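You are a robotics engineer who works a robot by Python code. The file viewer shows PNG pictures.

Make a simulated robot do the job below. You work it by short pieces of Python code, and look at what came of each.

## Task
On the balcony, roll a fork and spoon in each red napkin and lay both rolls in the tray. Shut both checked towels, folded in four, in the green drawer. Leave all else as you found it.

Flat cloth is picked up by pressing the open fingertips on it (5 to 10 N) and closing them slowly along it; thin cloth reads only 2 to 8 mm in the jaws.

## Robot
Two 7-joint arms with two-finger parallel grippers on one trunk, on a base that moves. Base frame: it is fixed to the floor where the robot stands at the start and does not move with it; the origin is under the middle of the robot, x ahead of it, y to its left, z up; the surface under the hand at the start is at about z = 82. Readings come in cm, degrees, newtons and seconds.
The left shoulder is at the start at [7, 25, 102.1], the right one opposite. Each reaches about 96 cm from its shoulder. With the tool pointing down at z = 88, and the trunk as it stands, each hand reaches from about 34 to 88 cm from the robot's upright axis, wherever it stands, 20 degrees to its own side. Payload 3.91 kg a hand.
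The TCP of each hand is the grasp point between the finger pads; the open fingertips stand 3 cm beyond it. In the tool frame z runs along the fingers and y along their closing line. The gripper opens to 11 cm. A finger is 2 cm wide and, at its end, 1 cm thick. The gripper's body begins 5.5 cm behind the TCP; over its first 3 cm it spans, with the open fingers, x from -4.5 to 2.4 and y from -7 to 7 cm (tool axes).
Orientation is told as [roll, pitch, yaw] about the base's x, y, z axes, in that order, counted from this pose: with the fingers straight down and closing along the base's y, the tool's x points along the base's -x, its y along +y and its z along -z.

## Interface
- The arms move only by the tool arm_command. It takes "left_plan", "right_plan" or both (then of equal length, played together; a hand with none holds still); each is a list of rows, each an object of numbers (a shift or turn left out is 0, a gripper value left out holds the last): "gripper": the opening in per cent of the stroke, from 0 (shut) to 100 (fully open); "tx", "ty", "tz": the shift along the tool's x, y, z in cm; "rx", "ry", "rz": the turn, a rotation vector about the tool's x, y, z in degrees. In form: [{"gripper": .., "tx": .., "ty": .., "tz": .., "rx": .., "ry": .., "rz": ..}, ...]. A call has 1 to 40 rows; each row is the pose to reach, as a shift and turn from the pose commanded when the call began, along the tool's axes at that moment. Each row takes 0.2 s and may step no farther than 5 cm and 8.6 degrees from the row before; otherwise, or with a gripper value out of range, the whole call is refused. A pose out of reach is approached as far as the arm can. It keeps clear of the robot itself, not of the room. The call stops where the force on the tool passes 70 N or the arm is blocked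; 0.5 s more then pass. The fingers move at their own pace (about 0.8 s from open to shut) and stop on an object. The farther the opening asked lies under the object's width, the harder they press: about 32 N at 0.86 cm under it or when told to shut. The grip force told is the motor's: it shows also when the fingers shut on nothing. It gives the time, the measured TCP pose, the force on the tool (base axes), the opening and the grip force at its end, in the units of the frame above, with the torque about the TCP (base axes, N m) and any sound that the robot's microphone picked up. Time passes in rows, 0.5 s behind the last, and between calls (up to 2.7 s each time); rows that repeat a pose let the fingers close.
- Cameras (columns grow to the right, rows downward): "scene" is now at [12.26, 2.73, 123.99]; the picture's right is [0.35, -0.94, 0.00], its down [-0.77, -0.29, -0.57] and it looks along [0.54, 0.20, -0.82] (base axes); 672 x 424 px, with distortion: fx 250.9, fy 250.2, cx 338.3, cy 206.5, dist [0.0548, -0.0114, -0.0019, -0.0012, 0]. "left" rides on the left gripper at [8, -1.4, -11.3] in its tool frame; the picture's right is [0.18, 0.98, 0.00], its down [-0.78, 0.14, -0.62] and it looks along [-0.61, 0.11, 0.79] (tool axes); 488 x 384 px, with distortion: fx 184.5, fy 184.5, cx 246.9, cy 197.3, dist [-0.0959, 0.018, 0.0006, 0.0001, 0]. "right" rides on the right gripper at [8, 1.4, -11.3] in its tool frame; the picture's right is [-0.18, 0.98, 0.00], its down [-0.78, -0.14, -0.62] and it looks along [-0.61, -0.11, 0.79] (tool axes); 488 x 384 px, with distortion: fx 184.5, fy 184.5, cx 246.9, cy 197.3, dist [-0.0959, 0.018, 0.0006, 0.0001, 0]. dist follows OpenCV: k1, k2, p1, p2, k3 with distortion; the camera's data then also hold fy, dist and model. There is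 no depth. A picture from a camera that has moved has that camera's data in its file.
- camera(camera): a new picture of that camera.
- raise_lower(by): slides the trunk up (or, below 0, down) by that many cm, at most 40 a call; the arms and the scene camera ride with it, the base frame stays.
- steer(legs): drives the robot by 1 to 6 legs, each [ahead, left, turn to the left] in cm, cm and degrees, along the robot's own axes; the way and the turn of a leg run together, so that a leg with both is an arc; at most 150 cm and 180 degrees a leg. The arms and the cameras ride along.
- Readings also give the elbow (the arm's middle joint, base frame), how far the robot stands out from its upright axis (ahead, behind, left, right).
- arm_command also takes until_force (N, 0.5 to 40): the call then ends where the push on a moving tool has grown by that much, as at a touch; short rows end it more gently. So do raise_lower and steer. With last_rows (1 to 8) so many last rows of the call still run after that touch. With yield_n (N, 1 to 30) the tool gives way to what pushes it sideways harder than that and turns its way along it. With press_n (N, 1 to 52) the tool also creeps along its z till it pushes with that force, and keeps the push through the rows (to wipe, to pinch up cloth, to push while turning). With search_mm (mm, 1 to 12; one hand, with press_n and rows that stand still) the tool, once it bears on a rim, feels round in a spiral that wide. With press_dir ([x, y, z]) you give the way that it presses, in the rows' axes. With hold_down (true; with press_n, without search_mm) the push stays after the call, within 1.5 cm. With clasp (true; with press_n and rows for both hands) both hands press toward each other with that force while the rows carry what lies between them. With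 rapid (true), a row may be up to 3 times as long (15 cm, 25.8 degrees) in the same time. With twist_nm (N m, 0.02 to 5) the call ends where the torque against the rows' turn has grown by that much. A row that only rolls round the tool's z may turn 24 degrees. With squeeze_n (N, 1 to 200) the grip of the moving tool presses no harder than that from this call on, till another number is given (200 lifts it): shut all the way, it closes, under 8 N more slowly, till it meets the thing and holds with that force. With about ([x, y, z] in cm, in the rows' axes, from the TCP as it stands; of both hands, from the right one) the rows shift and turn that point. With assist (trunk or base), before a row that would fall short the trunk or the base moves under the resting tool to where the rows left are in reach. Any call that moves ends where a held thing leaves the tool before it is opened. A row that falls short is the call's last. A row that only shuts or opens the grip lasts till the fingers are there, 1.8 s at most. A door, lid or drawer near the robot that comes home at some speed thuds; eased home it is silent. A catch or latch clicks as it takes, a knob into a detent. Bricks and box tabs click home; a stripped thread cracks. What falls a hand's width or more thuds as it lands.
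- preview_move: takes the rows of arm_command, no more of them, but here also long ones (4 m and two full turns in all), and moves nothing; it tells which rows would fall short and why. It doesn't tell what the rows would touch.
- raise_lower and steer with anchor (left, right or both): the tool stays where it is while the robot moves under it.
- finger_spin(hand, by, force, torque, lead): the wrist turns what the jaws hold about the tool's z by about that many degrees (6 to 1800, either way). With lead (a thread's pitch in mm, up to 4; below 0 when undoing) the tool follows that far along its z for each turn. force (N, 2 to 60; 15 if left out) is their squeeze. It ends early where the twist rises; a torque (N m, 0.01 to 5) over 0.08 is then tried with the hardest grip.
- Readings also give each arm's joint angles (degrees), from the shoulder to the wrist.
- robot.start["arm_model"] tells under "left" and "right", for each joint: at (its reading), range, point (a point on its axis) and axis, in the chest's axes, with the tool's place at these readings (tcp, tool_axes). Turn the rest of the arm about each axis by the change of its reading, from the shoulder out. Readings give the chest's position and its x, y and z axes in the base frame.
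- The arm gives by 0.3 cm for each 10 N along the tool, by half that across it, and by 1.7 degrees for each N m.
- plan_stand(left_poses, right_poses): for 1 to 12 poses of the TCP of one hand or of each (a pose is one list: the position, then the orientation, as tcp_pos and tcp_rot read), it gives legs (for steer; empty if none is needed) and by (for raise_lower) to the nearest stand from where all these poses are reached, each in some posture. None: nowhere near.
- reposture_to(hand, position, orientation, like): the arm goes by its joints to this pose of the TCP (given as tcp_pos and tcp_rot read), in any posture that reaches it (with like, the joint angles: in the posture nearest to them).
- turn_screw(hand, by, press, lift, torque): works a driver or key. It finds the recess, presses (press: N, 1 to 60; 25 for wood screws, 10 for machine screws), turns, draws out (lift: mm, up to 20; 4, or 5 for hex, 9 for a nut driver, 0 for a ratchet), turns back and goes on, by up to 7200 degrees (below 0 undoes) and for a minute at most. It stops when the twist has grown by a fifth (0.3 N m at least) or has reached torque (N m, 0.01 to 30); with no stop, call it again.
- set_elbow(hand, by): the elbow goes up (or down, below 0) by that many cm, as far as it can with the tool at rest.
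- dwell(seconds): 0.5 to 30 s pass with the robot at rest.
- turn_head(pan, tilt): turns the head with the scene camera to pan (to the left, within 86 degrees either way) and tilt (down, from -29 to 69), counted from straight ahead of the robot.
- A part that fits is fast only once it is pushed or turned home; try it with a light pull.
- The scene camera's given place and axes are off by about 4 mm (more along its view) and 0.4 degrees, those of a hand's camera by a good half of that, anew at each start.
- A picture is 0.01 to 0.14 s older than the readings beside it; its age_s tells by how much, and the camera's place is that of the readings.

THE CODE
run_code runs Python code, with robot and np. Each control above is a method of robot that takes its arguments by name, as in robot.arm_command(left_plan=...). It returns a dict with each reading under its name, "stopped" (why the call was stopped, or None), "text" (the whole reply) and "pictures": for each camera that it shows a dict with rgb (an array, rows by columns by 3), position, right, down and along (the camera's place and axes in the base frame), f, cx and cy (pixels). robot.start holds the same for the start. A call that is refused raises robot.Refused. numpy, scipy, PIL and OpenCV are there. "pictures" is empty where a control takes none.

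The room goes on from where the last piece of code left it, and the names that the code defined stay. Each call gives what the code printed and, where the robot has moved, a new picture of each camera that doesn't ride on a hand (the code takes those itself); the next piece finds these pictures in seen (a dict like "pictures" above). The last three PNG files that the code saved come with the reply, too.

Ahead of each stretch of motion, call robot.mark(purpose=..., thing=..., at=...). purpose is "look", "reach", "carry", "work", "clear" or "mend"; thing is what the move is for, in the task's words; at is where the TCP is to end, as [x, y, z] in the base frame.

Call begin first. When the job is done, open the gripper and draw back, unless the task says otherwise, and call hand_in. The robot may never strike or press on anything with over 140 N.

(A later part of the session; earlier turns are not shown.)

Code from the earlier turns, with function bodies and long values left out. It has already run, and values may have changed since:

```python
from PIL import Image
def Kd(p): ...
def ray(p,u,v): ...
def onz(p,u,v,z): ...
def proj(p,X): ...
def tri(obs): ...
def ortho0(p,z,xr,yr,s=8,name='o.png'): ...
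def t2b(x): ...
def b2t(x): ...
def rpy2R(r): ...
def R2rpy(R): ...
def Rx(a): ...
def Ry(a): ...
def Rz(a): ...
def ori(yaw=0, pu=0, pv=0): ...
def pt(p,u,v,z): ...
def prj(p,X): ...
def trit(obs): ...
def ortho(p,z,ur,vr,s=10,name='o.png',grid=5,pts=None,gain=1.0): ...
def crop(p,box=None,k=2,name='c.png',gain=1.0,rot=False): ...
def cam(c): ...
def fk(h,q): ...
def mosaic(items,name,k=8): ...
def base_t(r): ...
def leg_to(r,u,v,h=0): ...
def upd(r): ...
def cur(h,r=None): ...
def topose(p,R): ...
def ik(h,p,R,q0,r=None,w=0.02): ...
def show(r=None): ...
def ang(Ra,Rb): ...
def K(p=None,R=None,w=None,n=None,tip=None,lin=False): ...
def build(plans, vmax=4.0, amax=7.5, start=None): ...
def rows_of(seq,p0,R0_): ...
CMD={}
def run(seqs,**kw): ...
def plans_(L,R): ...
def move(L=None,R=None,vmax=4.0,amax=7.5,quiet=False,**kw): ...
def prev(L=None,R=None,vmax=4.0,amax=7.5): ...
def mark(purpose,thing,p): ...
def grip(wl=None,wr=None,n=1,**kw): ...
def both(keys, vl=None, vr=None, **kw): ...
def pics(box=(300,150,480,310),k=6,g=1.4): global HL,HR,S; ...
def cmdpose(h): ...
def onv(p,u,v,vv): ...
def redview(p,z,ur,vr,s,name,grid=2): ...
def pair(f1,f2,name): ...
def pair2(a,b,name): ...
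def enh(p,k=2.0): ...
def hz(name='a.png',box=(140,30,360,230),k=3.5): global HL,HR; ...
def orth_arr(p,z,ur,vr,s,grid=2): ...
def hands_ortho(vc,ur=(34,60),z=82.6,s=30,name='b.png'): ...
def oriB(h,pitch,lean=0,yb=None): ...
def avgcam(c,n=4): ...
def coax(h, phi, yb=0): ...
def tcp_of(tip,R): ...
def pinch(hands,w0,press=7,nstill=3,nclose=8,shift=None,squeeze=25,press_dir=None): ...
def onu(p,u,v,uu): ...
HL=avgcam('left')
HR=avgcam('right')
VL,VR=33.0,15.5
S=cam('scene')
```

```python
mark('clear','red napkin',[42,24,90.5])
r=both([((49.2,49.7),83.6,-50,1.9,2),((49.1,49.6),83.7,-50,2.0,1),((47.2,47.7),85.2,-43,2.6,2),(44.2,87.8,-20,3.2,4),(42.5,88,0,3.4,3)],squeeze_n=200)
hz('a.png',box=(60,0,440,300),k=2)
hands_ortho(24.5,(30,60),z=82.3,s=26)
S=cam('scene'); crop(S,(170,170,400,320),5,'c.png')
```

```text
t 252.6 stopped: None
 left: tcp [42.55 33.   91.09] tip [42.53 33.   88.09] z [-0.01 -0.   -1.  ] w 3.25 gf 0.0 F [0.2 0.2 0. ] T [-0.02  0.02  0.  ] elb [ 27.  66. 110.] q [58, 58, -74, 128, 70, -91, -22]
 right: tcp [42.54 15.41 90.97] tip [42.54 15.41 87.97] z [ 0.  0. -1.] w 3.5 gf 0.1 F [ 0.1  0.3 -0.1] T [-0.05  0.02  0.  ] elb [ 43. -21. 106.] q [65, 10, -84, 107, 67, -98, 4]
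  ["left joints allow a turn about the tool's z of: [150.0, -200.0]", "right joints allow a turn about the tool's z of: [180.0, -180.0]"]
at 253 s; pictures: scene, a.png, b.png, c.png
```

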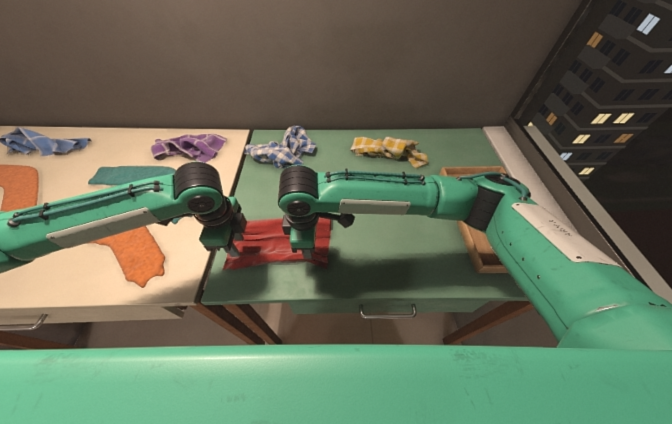

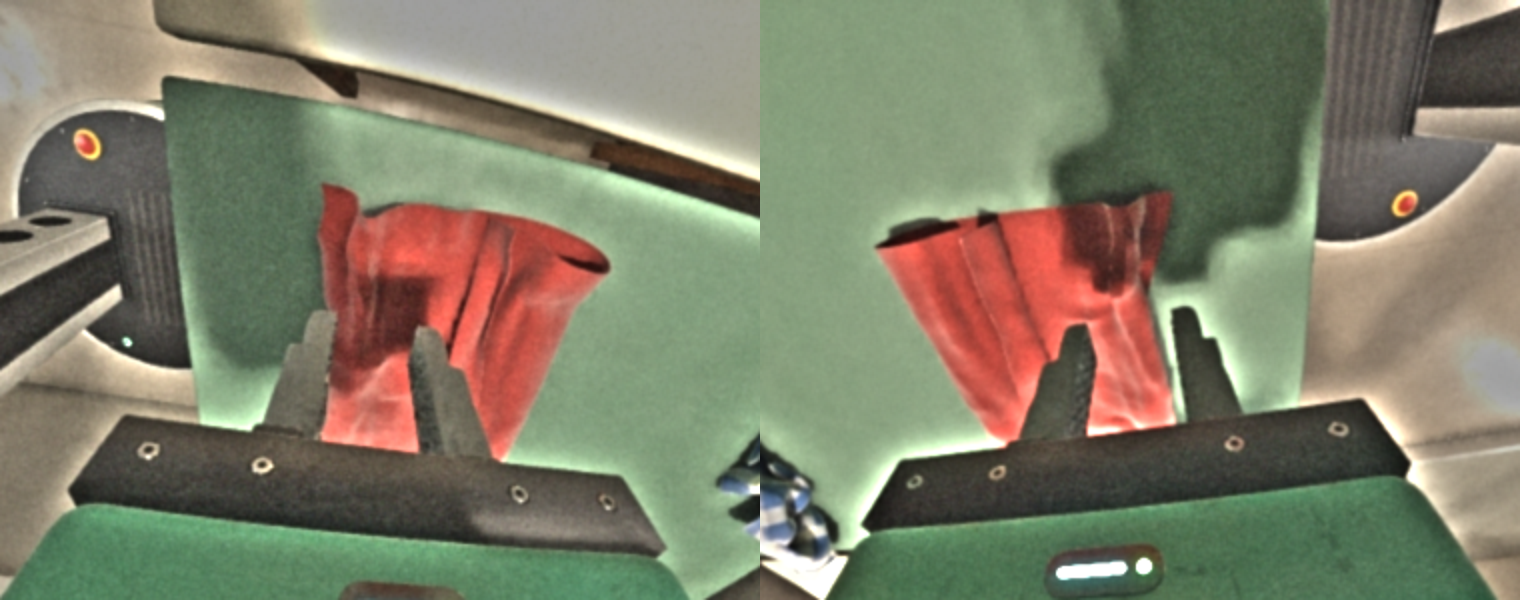

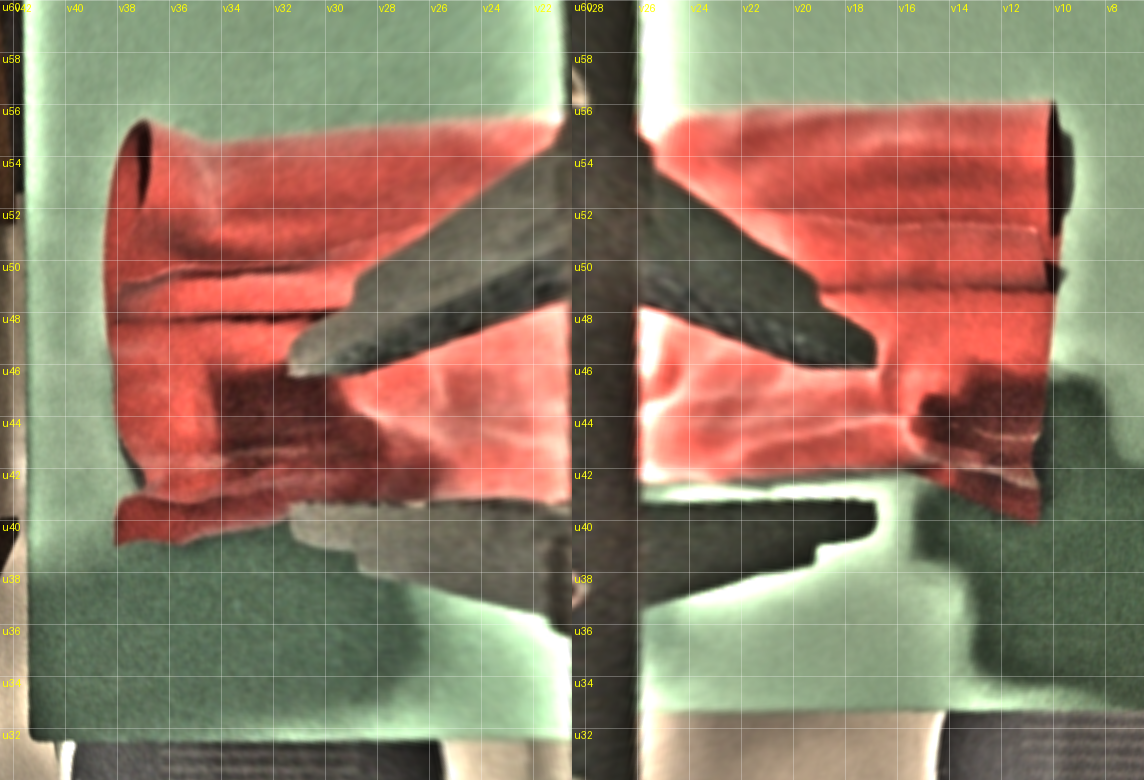

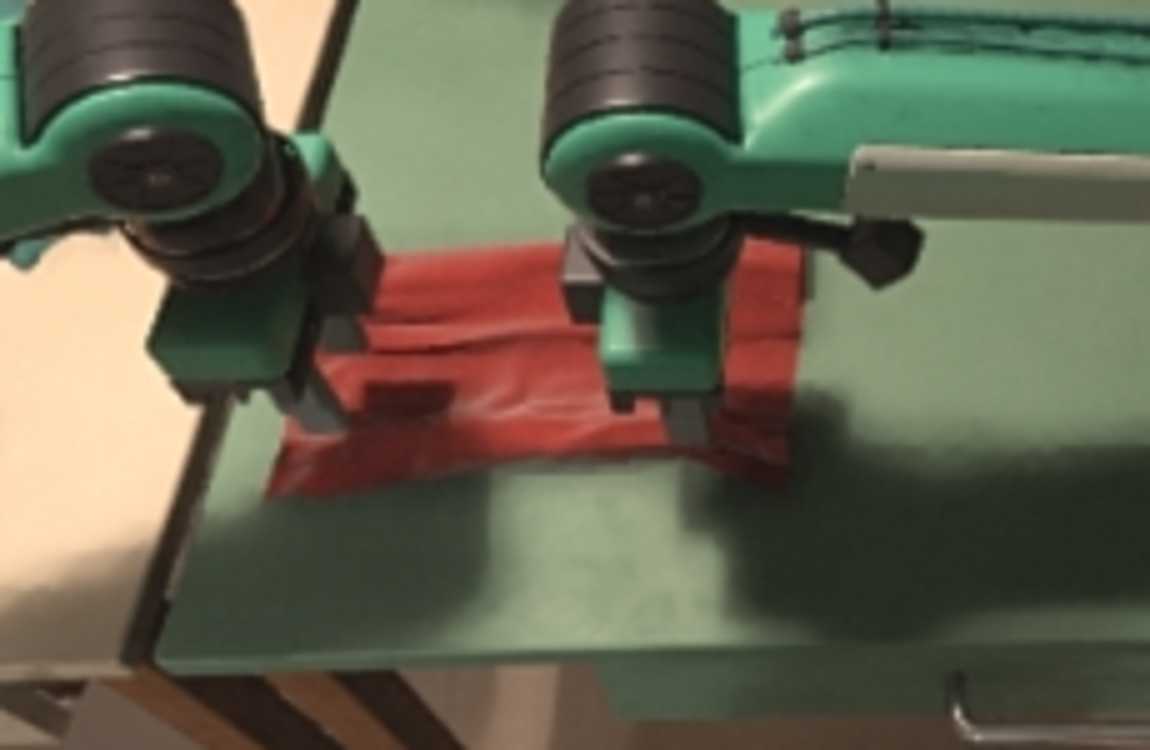

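```python
VL,VR=34.6,13.4
mark('reach','red napkin',[42.5,24,85.2])
r=both([((41.9,43.5),84.3,0,3.4,2),((41.9,43.5),82.3,0,3.4,2)],quiet=True)
r=pinch(['left','right'],3.4,shift=[0.6,0,0]); CMD.clear()
hz('a.png',box=(60,0,440,300),k=2)
```

```text
t 257.8 stopped: None
 left: tcp [42.47 34.57 84.94] tip [42.49 34.57 81.94] z [ 0.01 -0.   -1.  ] w 0.21 gf 32.0 F [0.  0.  7.1] T [-0.03  0.03 -0.02] elb [ 25.  67. 109.] q [52, 59, -77, 124, 62, -84, -25]
 right: tcp [44.06 13.48 84.83] tip [44.05 13.48 81.83] z [-0. -0. -1.] w 0.21 gf 31.7 F [-1.6  0.3  6.9] T [-0.11  0.06  0.  ] elb [ 41. -24. 103.] q [62, 13, -87, 104, 62, -92, -1]
  ["left joints allow a turn about the tool's z of: [150.0, -220.0]", "right joints allow a turn about the tool's z of: [190.0, -180.0]"]
at 258 s; pictures: scene, a.png
```

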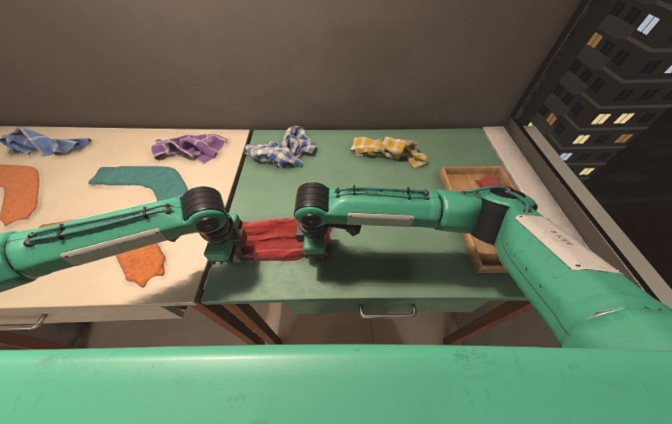

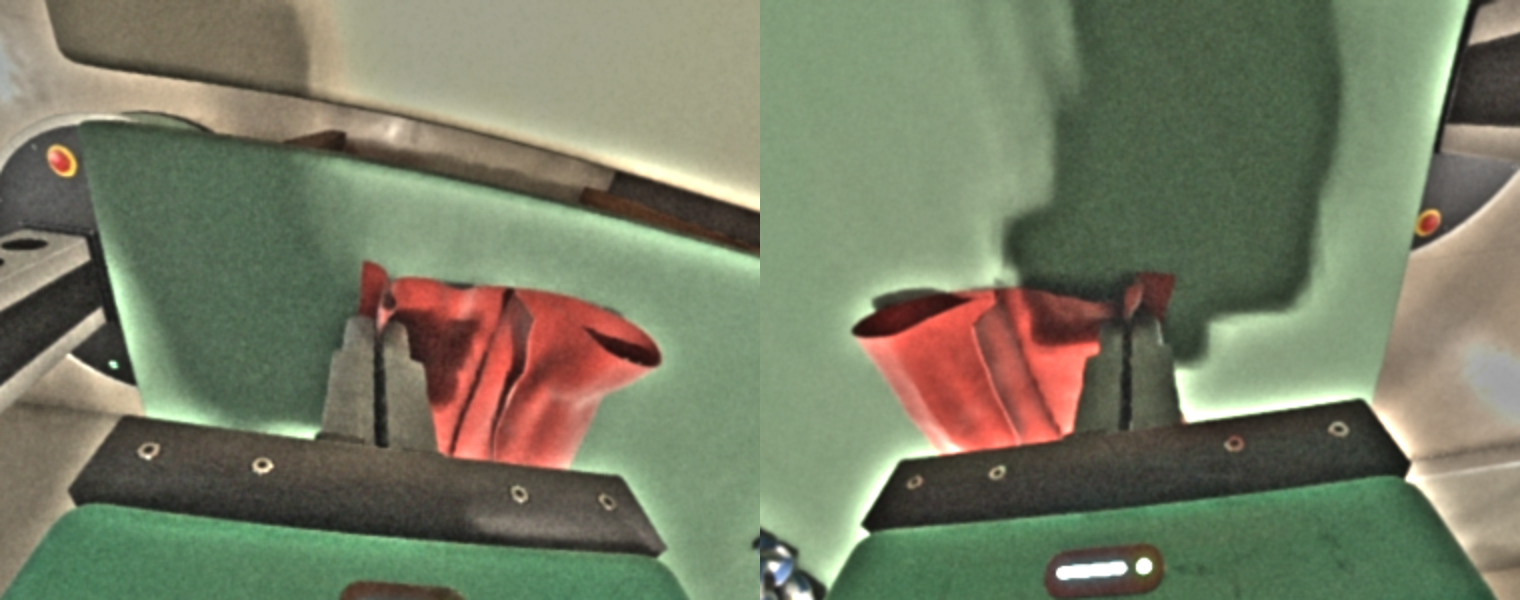

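```python
mark('work','red napkin',[54,24,91])
def d(u,e=1.3): return (u,u+e)
r=both([(d(42.9,1.5),84.2,0,None,2),(d(45.0),87.3,3,None,2),(d(48.5),89.0,8,None,2),(d(52.0),88.7,14,None,2)])
hz('a.png',box=(60,0,440,300),k=2)
S=cam('scene'); crop(S,(170,170,400,320),5,'c.png')
```

```text
t 260.6 stopped: None
 left: tcp [52.8  34.67 91.53] tip [52.06 34.67 88.62] z [-0.25 -0.   -0.97] w 0.21 gf 32.2 F [ 0.  -0.2  0.1] T [ 0.01 -0.03 -0.01] elb [ 32.  62. 110.] q [63, 48, -72, 102, 83, -100, -38]
 right: tcp [54.03 13.35 91.35] tip [53.31 13.35 88.44] z [-0.24 -0.   -0.97] w 0.21 gf 31.0 F [-0.3  0.7 -0.2] T [-0.02 -0.05  0.02] elb [ 44. -21. 108.] q [68, 9, -78, 83, 80, -100, -19]
  ["left joints allow a turn about the tool's z of: [130.0, -210.0]", "right joints allow a turn about the tool's z of: [190.0, -150.0]"]
at 261 s; pictures: scene, a.png, c.png
```

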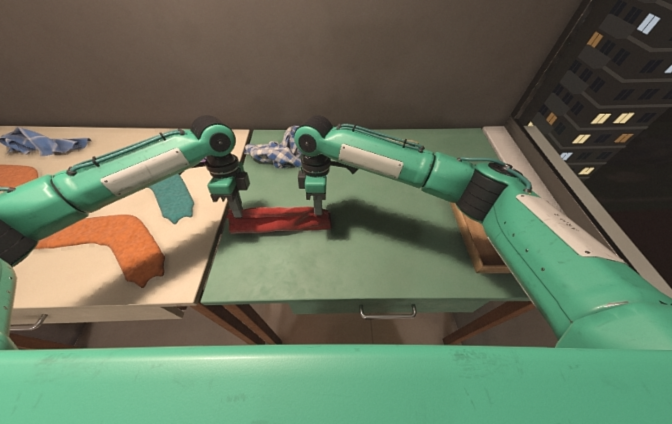

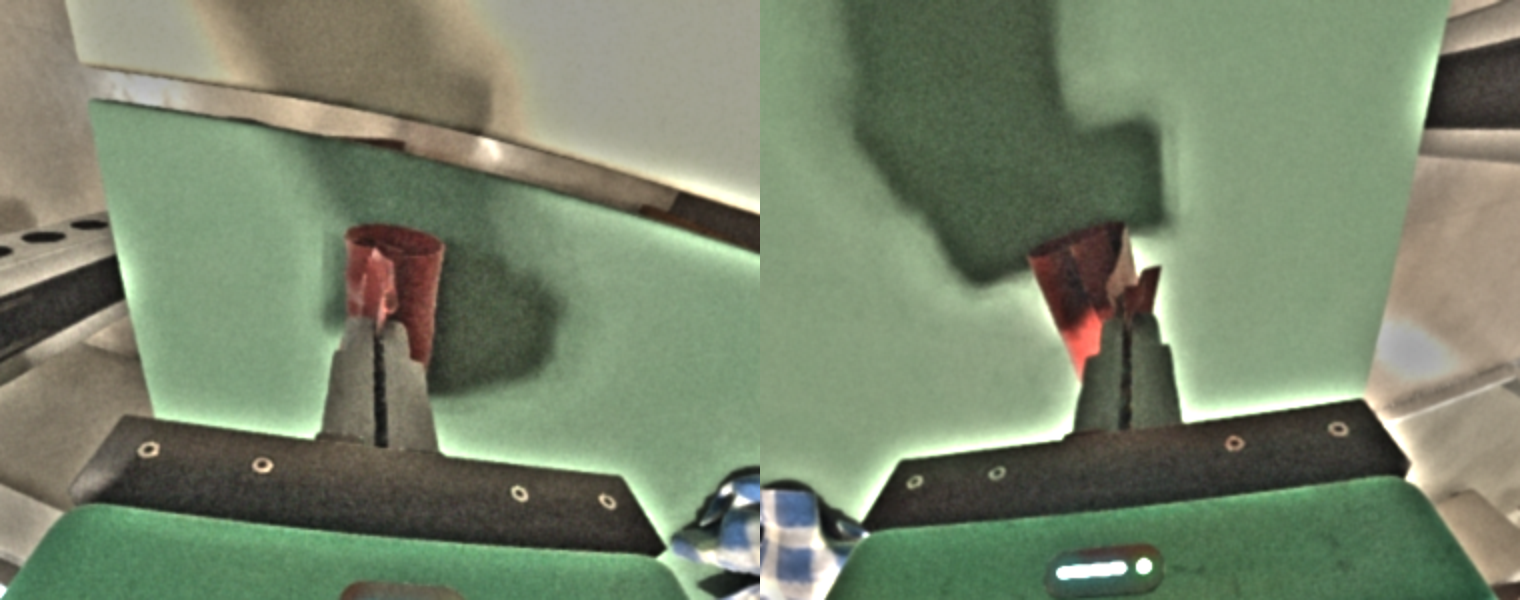

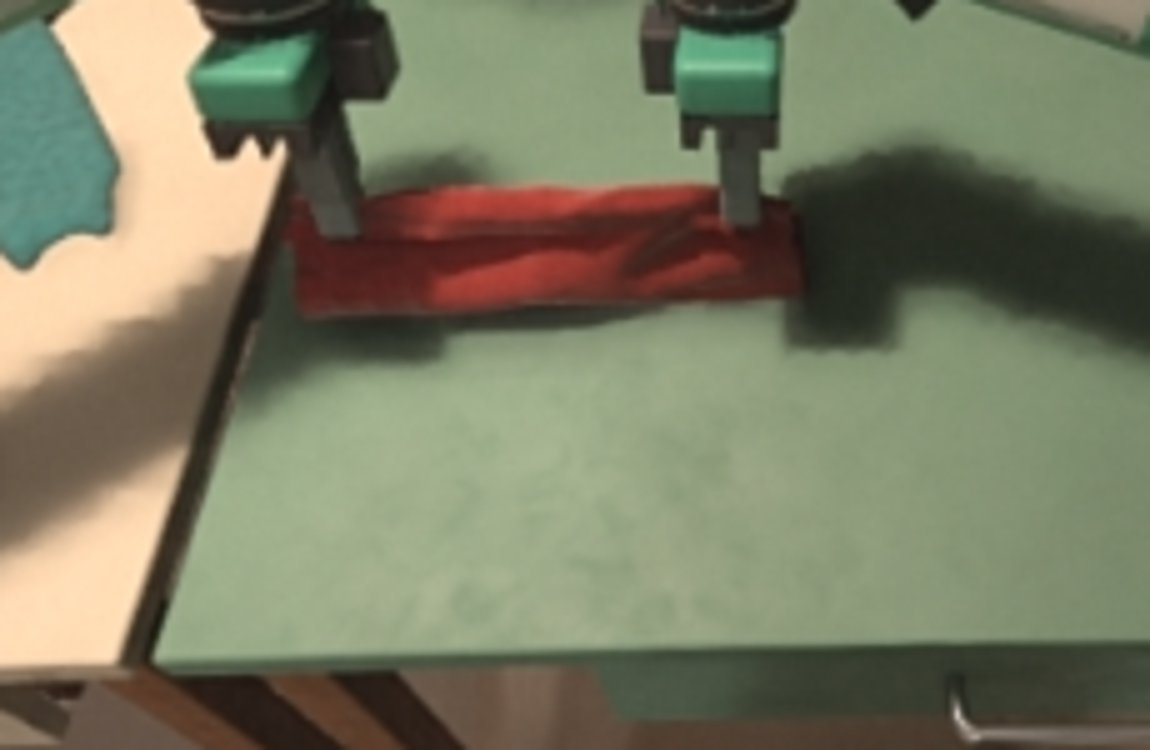

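```python
for z in (82.3,83.5): print(z,pt(HL,60+346/2,238/2,z),pt(HL,60+443/2,247/2,z),'|',pt(HR,60+(1030-760)/2,257/2,z),pt(HR,60+(1125-760)/2,225/2,z))
hz('a.png',box=(190,90,310,190),k=6)
```

```text
82.3 [48.4918918  36.97463765 82.3       ] [53.81923456 37.82839461 82.3       ] | [57.02649748 10.21523343 82.3       ] [51.74769274  9.83943138 82.3       ]
83.5 [48.82786205 37.31142449 83.5       ] [53.84381605 38.11527847 83.5       ] | [56.93229798  9.92666645 83.5       ] [51.96462123  9.57301383 83.5       ]
at 261 s; pictures: a.png
```

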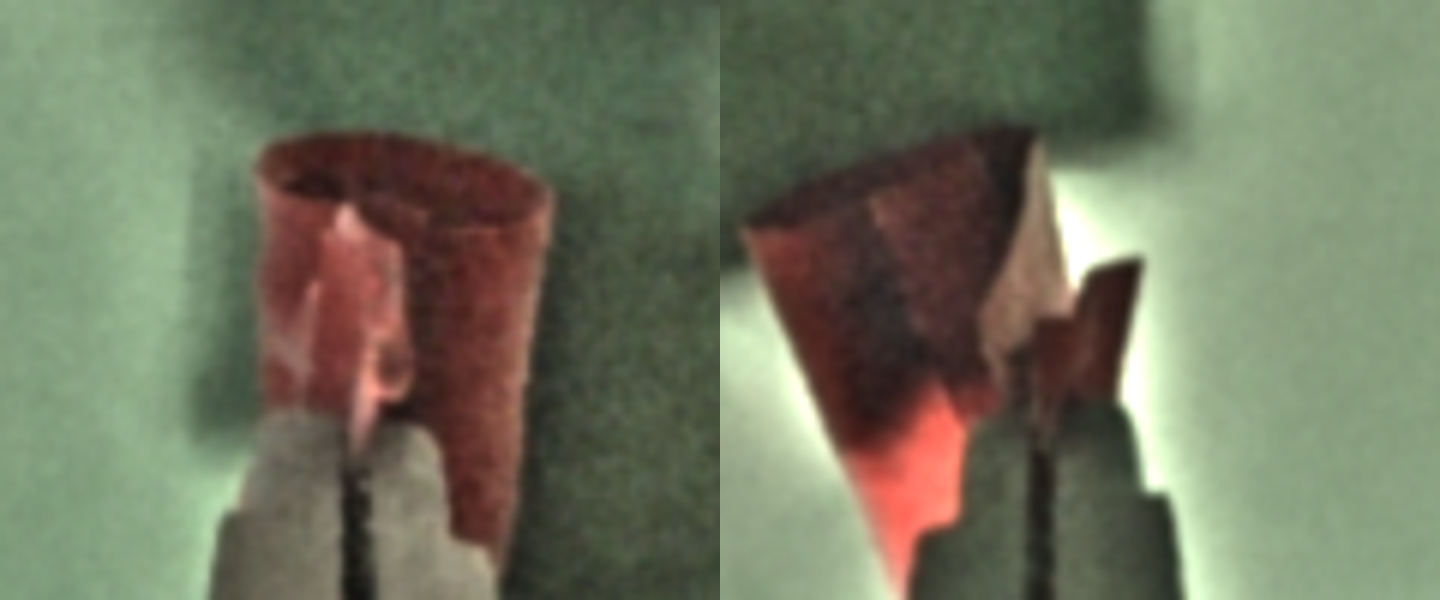

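```python
mark('work','red napkin',[58,24,86.5])
def d(u,e=1.9): return (u,u+e)
r=both([(d(54.9,1.6),87.2,20,None,2),(d(56.5),85.1,24,None,2),(d(57.2),83.7,26,None,1),(d(57.6),83.3,27,None,1),(d(57.9),83.4,27,2.0,2),(d(60.8),83.6,25,2.4,3),(d(61.0),86,18,2.6,2)],squeeze_n=200)
hz('a.png',box=(60,0,440,300),k=2)
S=cam('scene'); crop(S,(170,170,400,320),5,'c.png')
```

```text
t 264.6 stopped: None
 left: tcp [61.97 34.53 88.94] tip [61.03 34.54 86.09] z [-0.31  0.   -0.95] w 2.69 gf 0.0 F [-0.1  0.2  0.2] T [ 0.   -0.02 -0.01] elb [ 38.  56. 109.] q [67, 37, -74, 78, 83, -102, -50]
 right: tcp [63.77 13.42 88.85] tip [62.83 13.42 86.  ] z [-0.31  0.   -0.95] w 2.52 gf 0.0 F [-0.2  0.4  0.3] T [-0.06 -0.05  0.03] elb [ 45. -14. 110.] q [71, 0, -78, 53, 82, -99, -38]
  ["left joints allow a turn about the tool's z of: [120.0, -220.0]", "right joints allow a turn about the tool's z of: [210.0, -130.0]"]
at 265 s; pictures: scene, a.png, c.png
```

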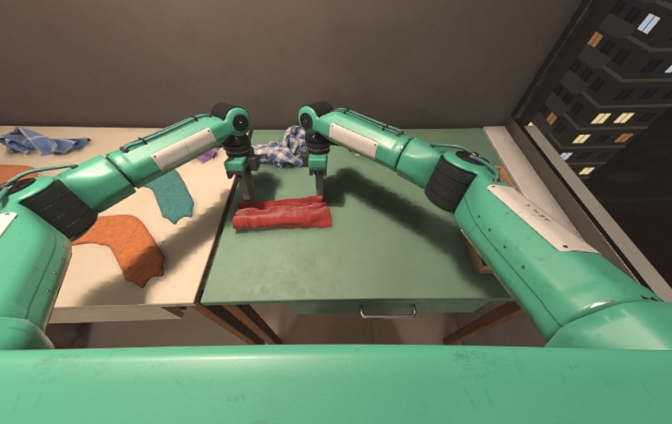

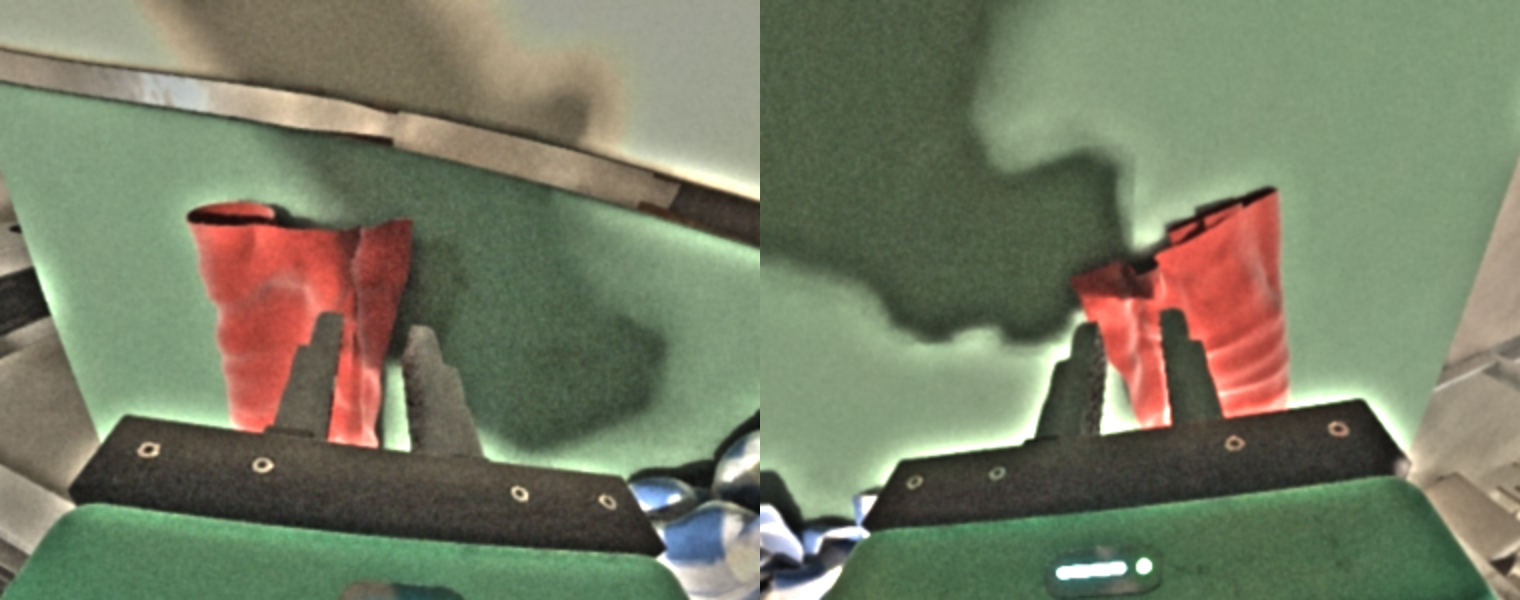

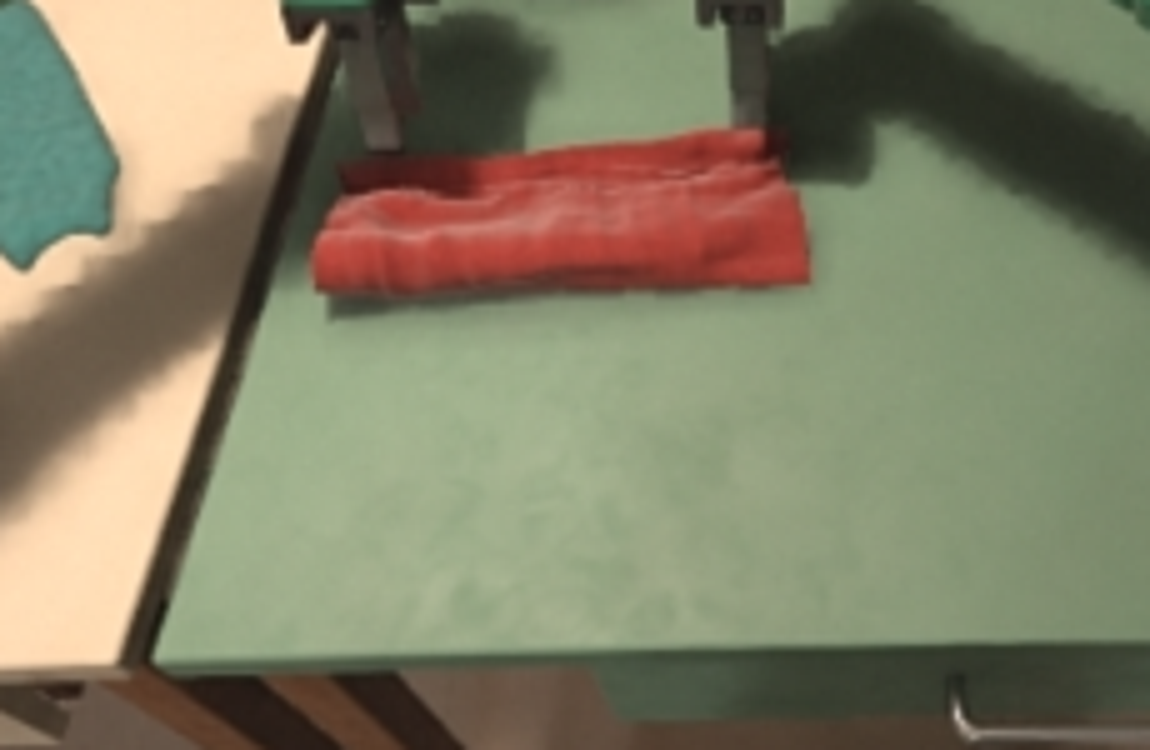

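```python
hands_ortho(24.0,(44,68),z=82.8,s=30)
S=avgcam('scene',4); ortho(enh(S,1.5),82.8,(44,68),(4,44),30,'c.png',grid=2)
```

```text
at 265 s; pictures: b.png, c.png
```

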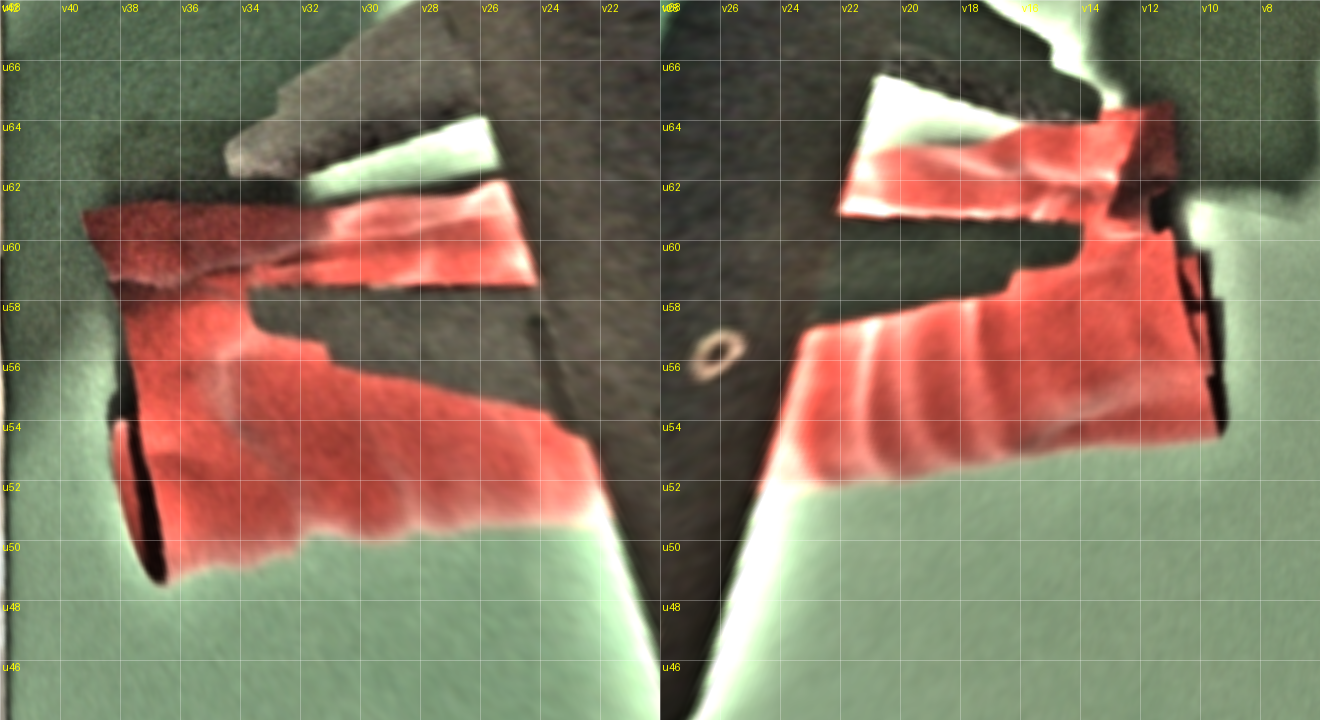

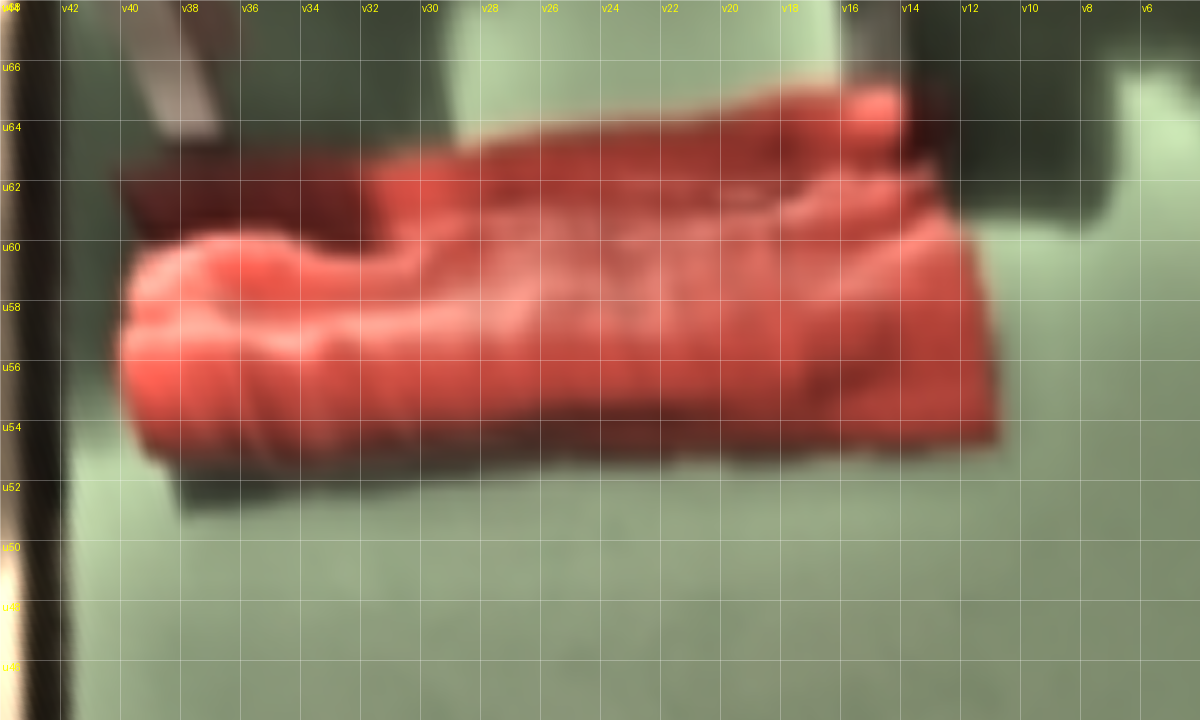

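```python
mark('reach','napkin roll',[54.4,24.8,85.1])
Rr=ori(96.5)
L=[K(tip=[60,38,92],R=ori(-90,10),n=2),K(tip=[57,44,98],R=ori(-90,0),n=3),K(tip=[56,45,99],n=2)]
R=[K(tip=[59.5,17.5,90],R=ori(93,9),w=5,n=2),K(tip=[54.8,24.2,89.5],R=Rr,w=7.2,n=3),K(tip=[54.4,24.8,86.8],R=Rr,n=2)]
r=move(L,R)
HR=cam('right'); ortho(enh(HR,1.6),83.3,(44,66),(8,36),36,'b.png',grid=2)
S=cam('scene'); crop(S,(170,150,400,300),5,'c.png')
```

```text
t 266.4 stopped: None
 left: tcp [ 55.85  45.04 102.02] tip [55.86 45.04 99.02] z [ 0.  0. -1.] w 2.69 gf 0.1 F [ 0.2  0.  -0.1] T [ 0.02  0.02 -0.01] elb [ 27.  68. 116.] q [70, 61, -66, 106, 82, -99, -48]
 right: tcp [54.42 24.89 89.76] tip [54.43 24.89 86.76] z [ 0. -0. -1.] w 7.21 gf 0.1 F [0.  0.1 0.1] T [-0.02 -0.    0.  ] elb [ 44. -11. 109.] q [70, -5, -85, 74, 69, -91, -18]
  ["left joints allow a turn about the tool's z of: [120.0, -220.0]", "right joints allow a turn about the tool's z of: [210.0, -150.0]"]
at 266 s; pictures: scene, b.png, c.png
```

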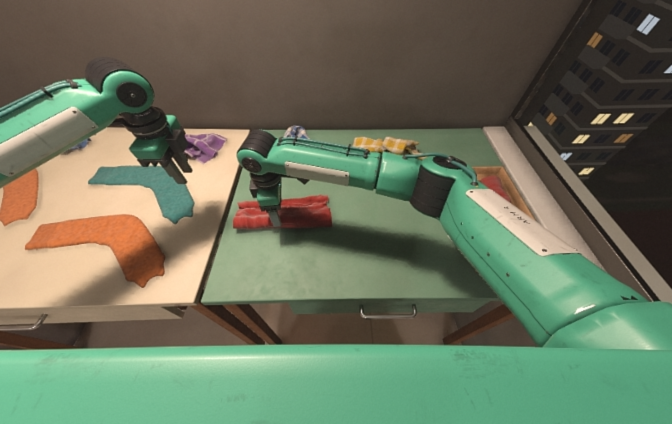

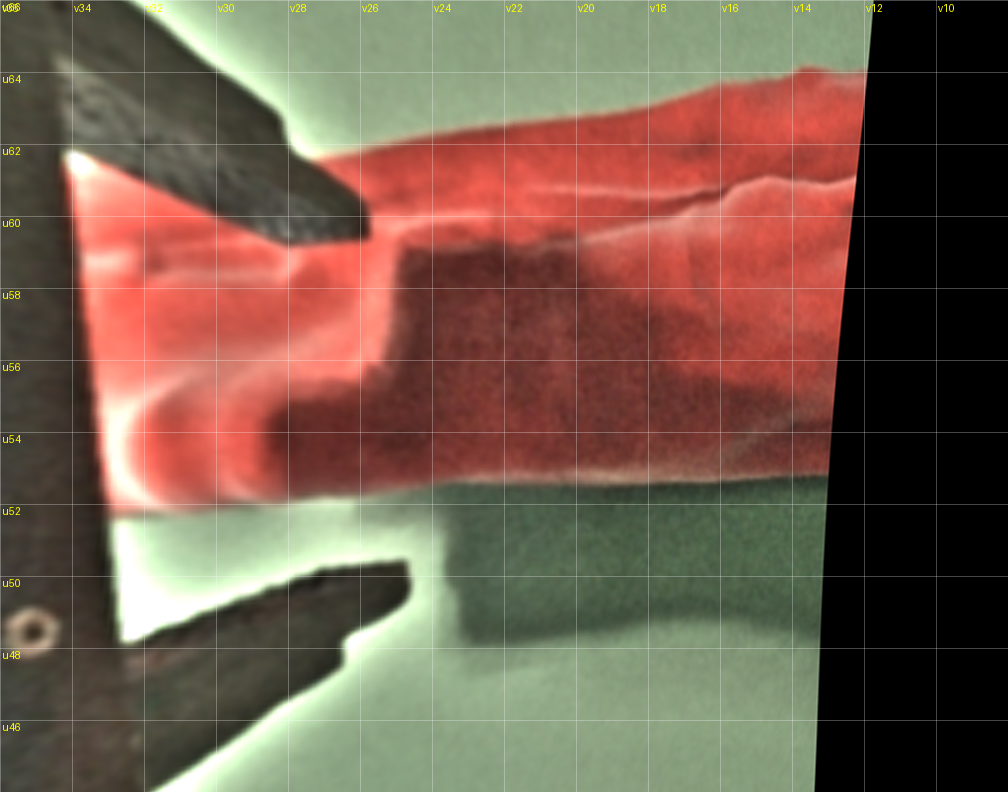

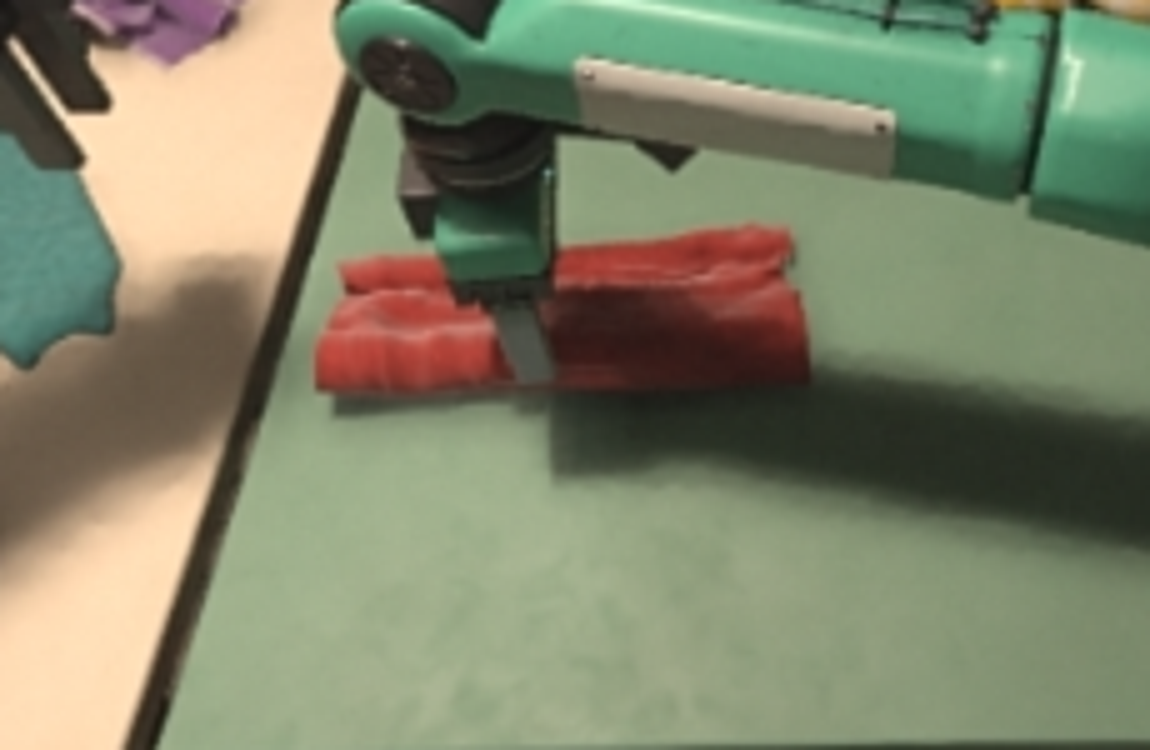

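```python
r=move(R=[K(tip=[55.0,24.8,84],R=Rr,w=7.0,n=1),K(tip=[55.0,24.8,82.05],R=Rr,n=2)],quiet=True)
r=pinch(['right'],7.0,press=3,nstill=2,nclose=14,squeeze=15); CMD.clear()
HR=cam('right'); crop(enh(HR,1.6),(100,0,400,260),4,'a.png')
S=cam('scene'); crop(S,(170,150,400,300),5,'c.png')
```

```text
t 278.8 stopped: None
 left: tcp [ 55.88  45.   101.99] tip [55.88 45.   98.99] z [ 0.  0. -1.] w 2.69 gf 0.1 F [ 0.2  0.  -0.3] T [0.02 0.04 0.  ] elb [ 27.  68. 116.] q [70, 61, -66, 106, 82, -99, -48]
 right: tcp [54.9  24.72 84.79] tip [54.91 24.71 81.79] z [ 0. -0. -1.] w 0.66 gf 25.8 F [0.2 0.5 3. ] T [-0.02 -0.01 -0.01] elb [ 43. -11. 107.] q [67, -5, -87, 70, 66, -87, -22]
  ["right joints allow a turn about the tool's z of: [210.0, -150.0]"]
at 279 s; pictures: scene, a.png, c.png
```

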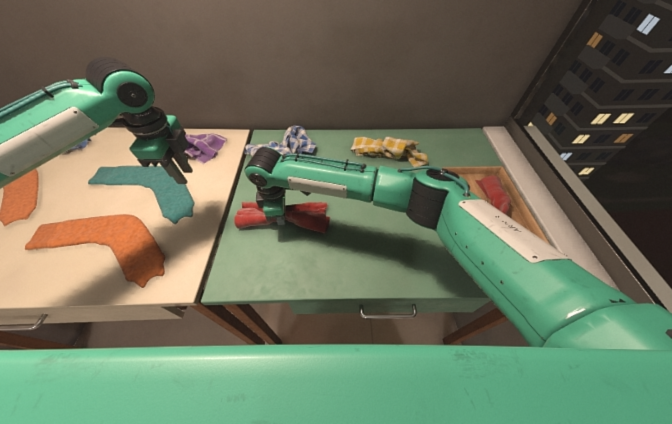

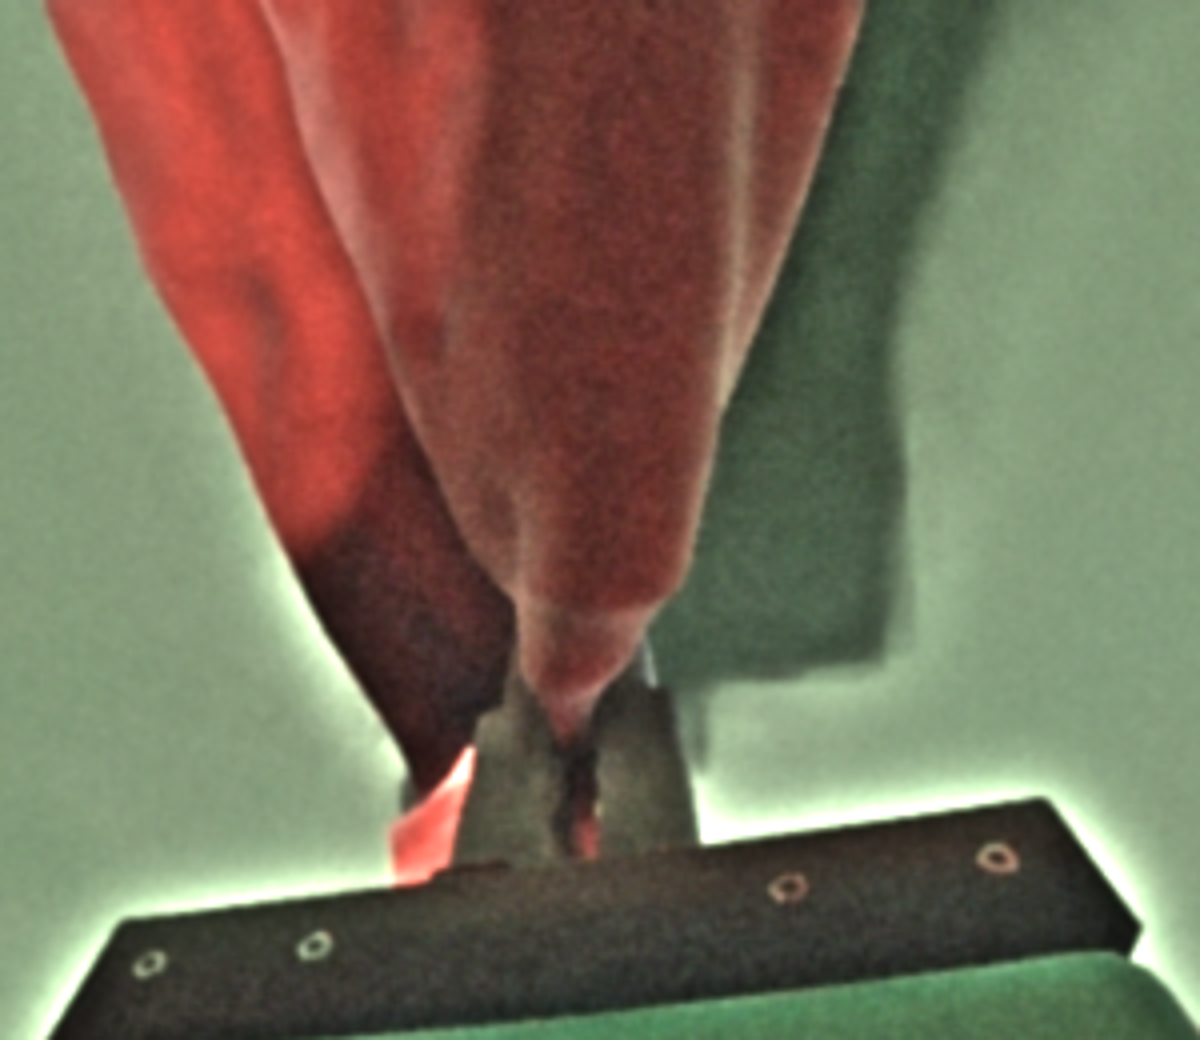

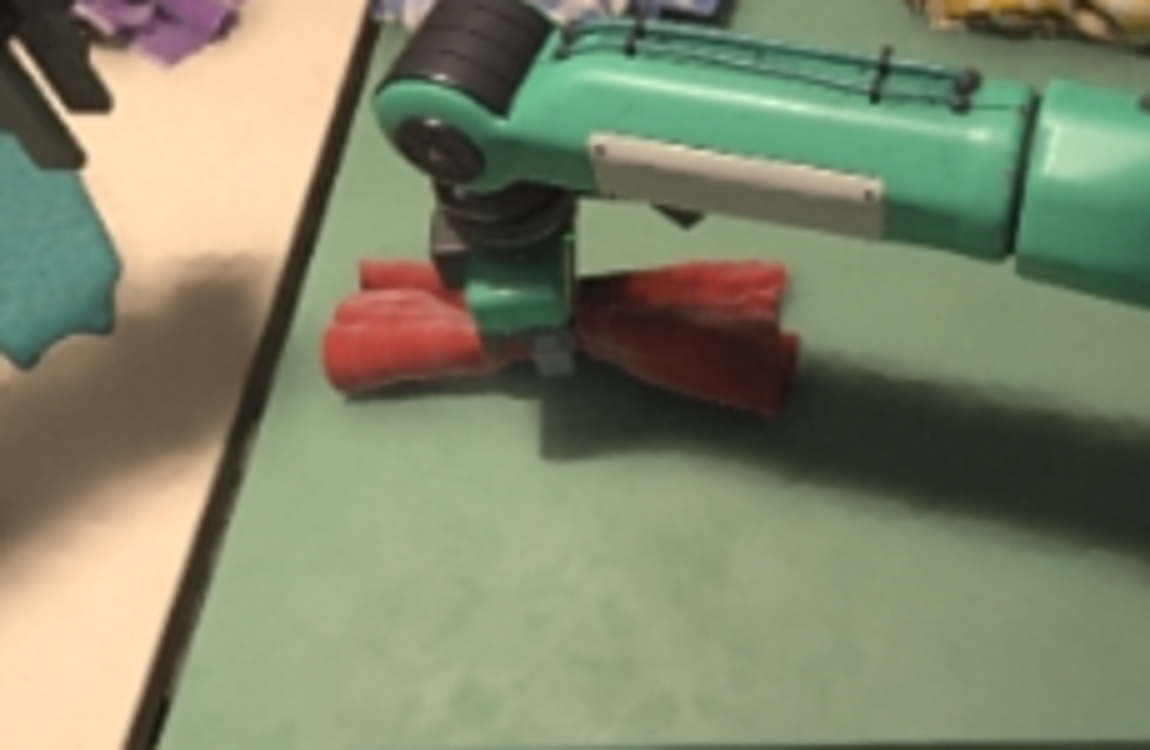

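```python
mark('carry','napkin roll',[55,24,90])
r=move(R=[K(tip=[54.9,24.7,83],R=Rr,n=2),K(tip=[54.9,24.7,86],R=Rr,n=4)])
HR=cam('right'); HL=cam('left'); mosaic([(enh(HL,1.6),(0,100,488,384)),(enh(HR,1.6),(60,0,440,284))],'a.png',1.8)
S=cam('scene'); crop(S,(170,150,400,300),5,'c.png')
```

```text
t 280.4 stopped: None
 left: tcp [ 55.88  45.01 101.99] tip [55.89 45.01 98.99] z [ 0.  0. -1.] w 2.69 gf 0.1 F [ 0.3  0.1 -0.3] T [-0.    0.04  0.  ] elb [ 27.  68. 116.] q [70, 61, -66, 106, 82, -99, -48]
 right: tcp [54.92 24.67 88.95] tip [54.9  24.68 85.95] z [-0.01  0.   -1.  ] w 0.66 gf 25.3 F [-0.2  0.3 -0.9] T [-0.04 -0.02  0.  ] elb [ 44. -11. 108.] q [69, -5, -84, 73, 68, -91, -21]
  ["right joints allow a turn about the tool's z of: [210.0, -150.0]"]
at 281 s; pictures: scene, a.png, c.png
```

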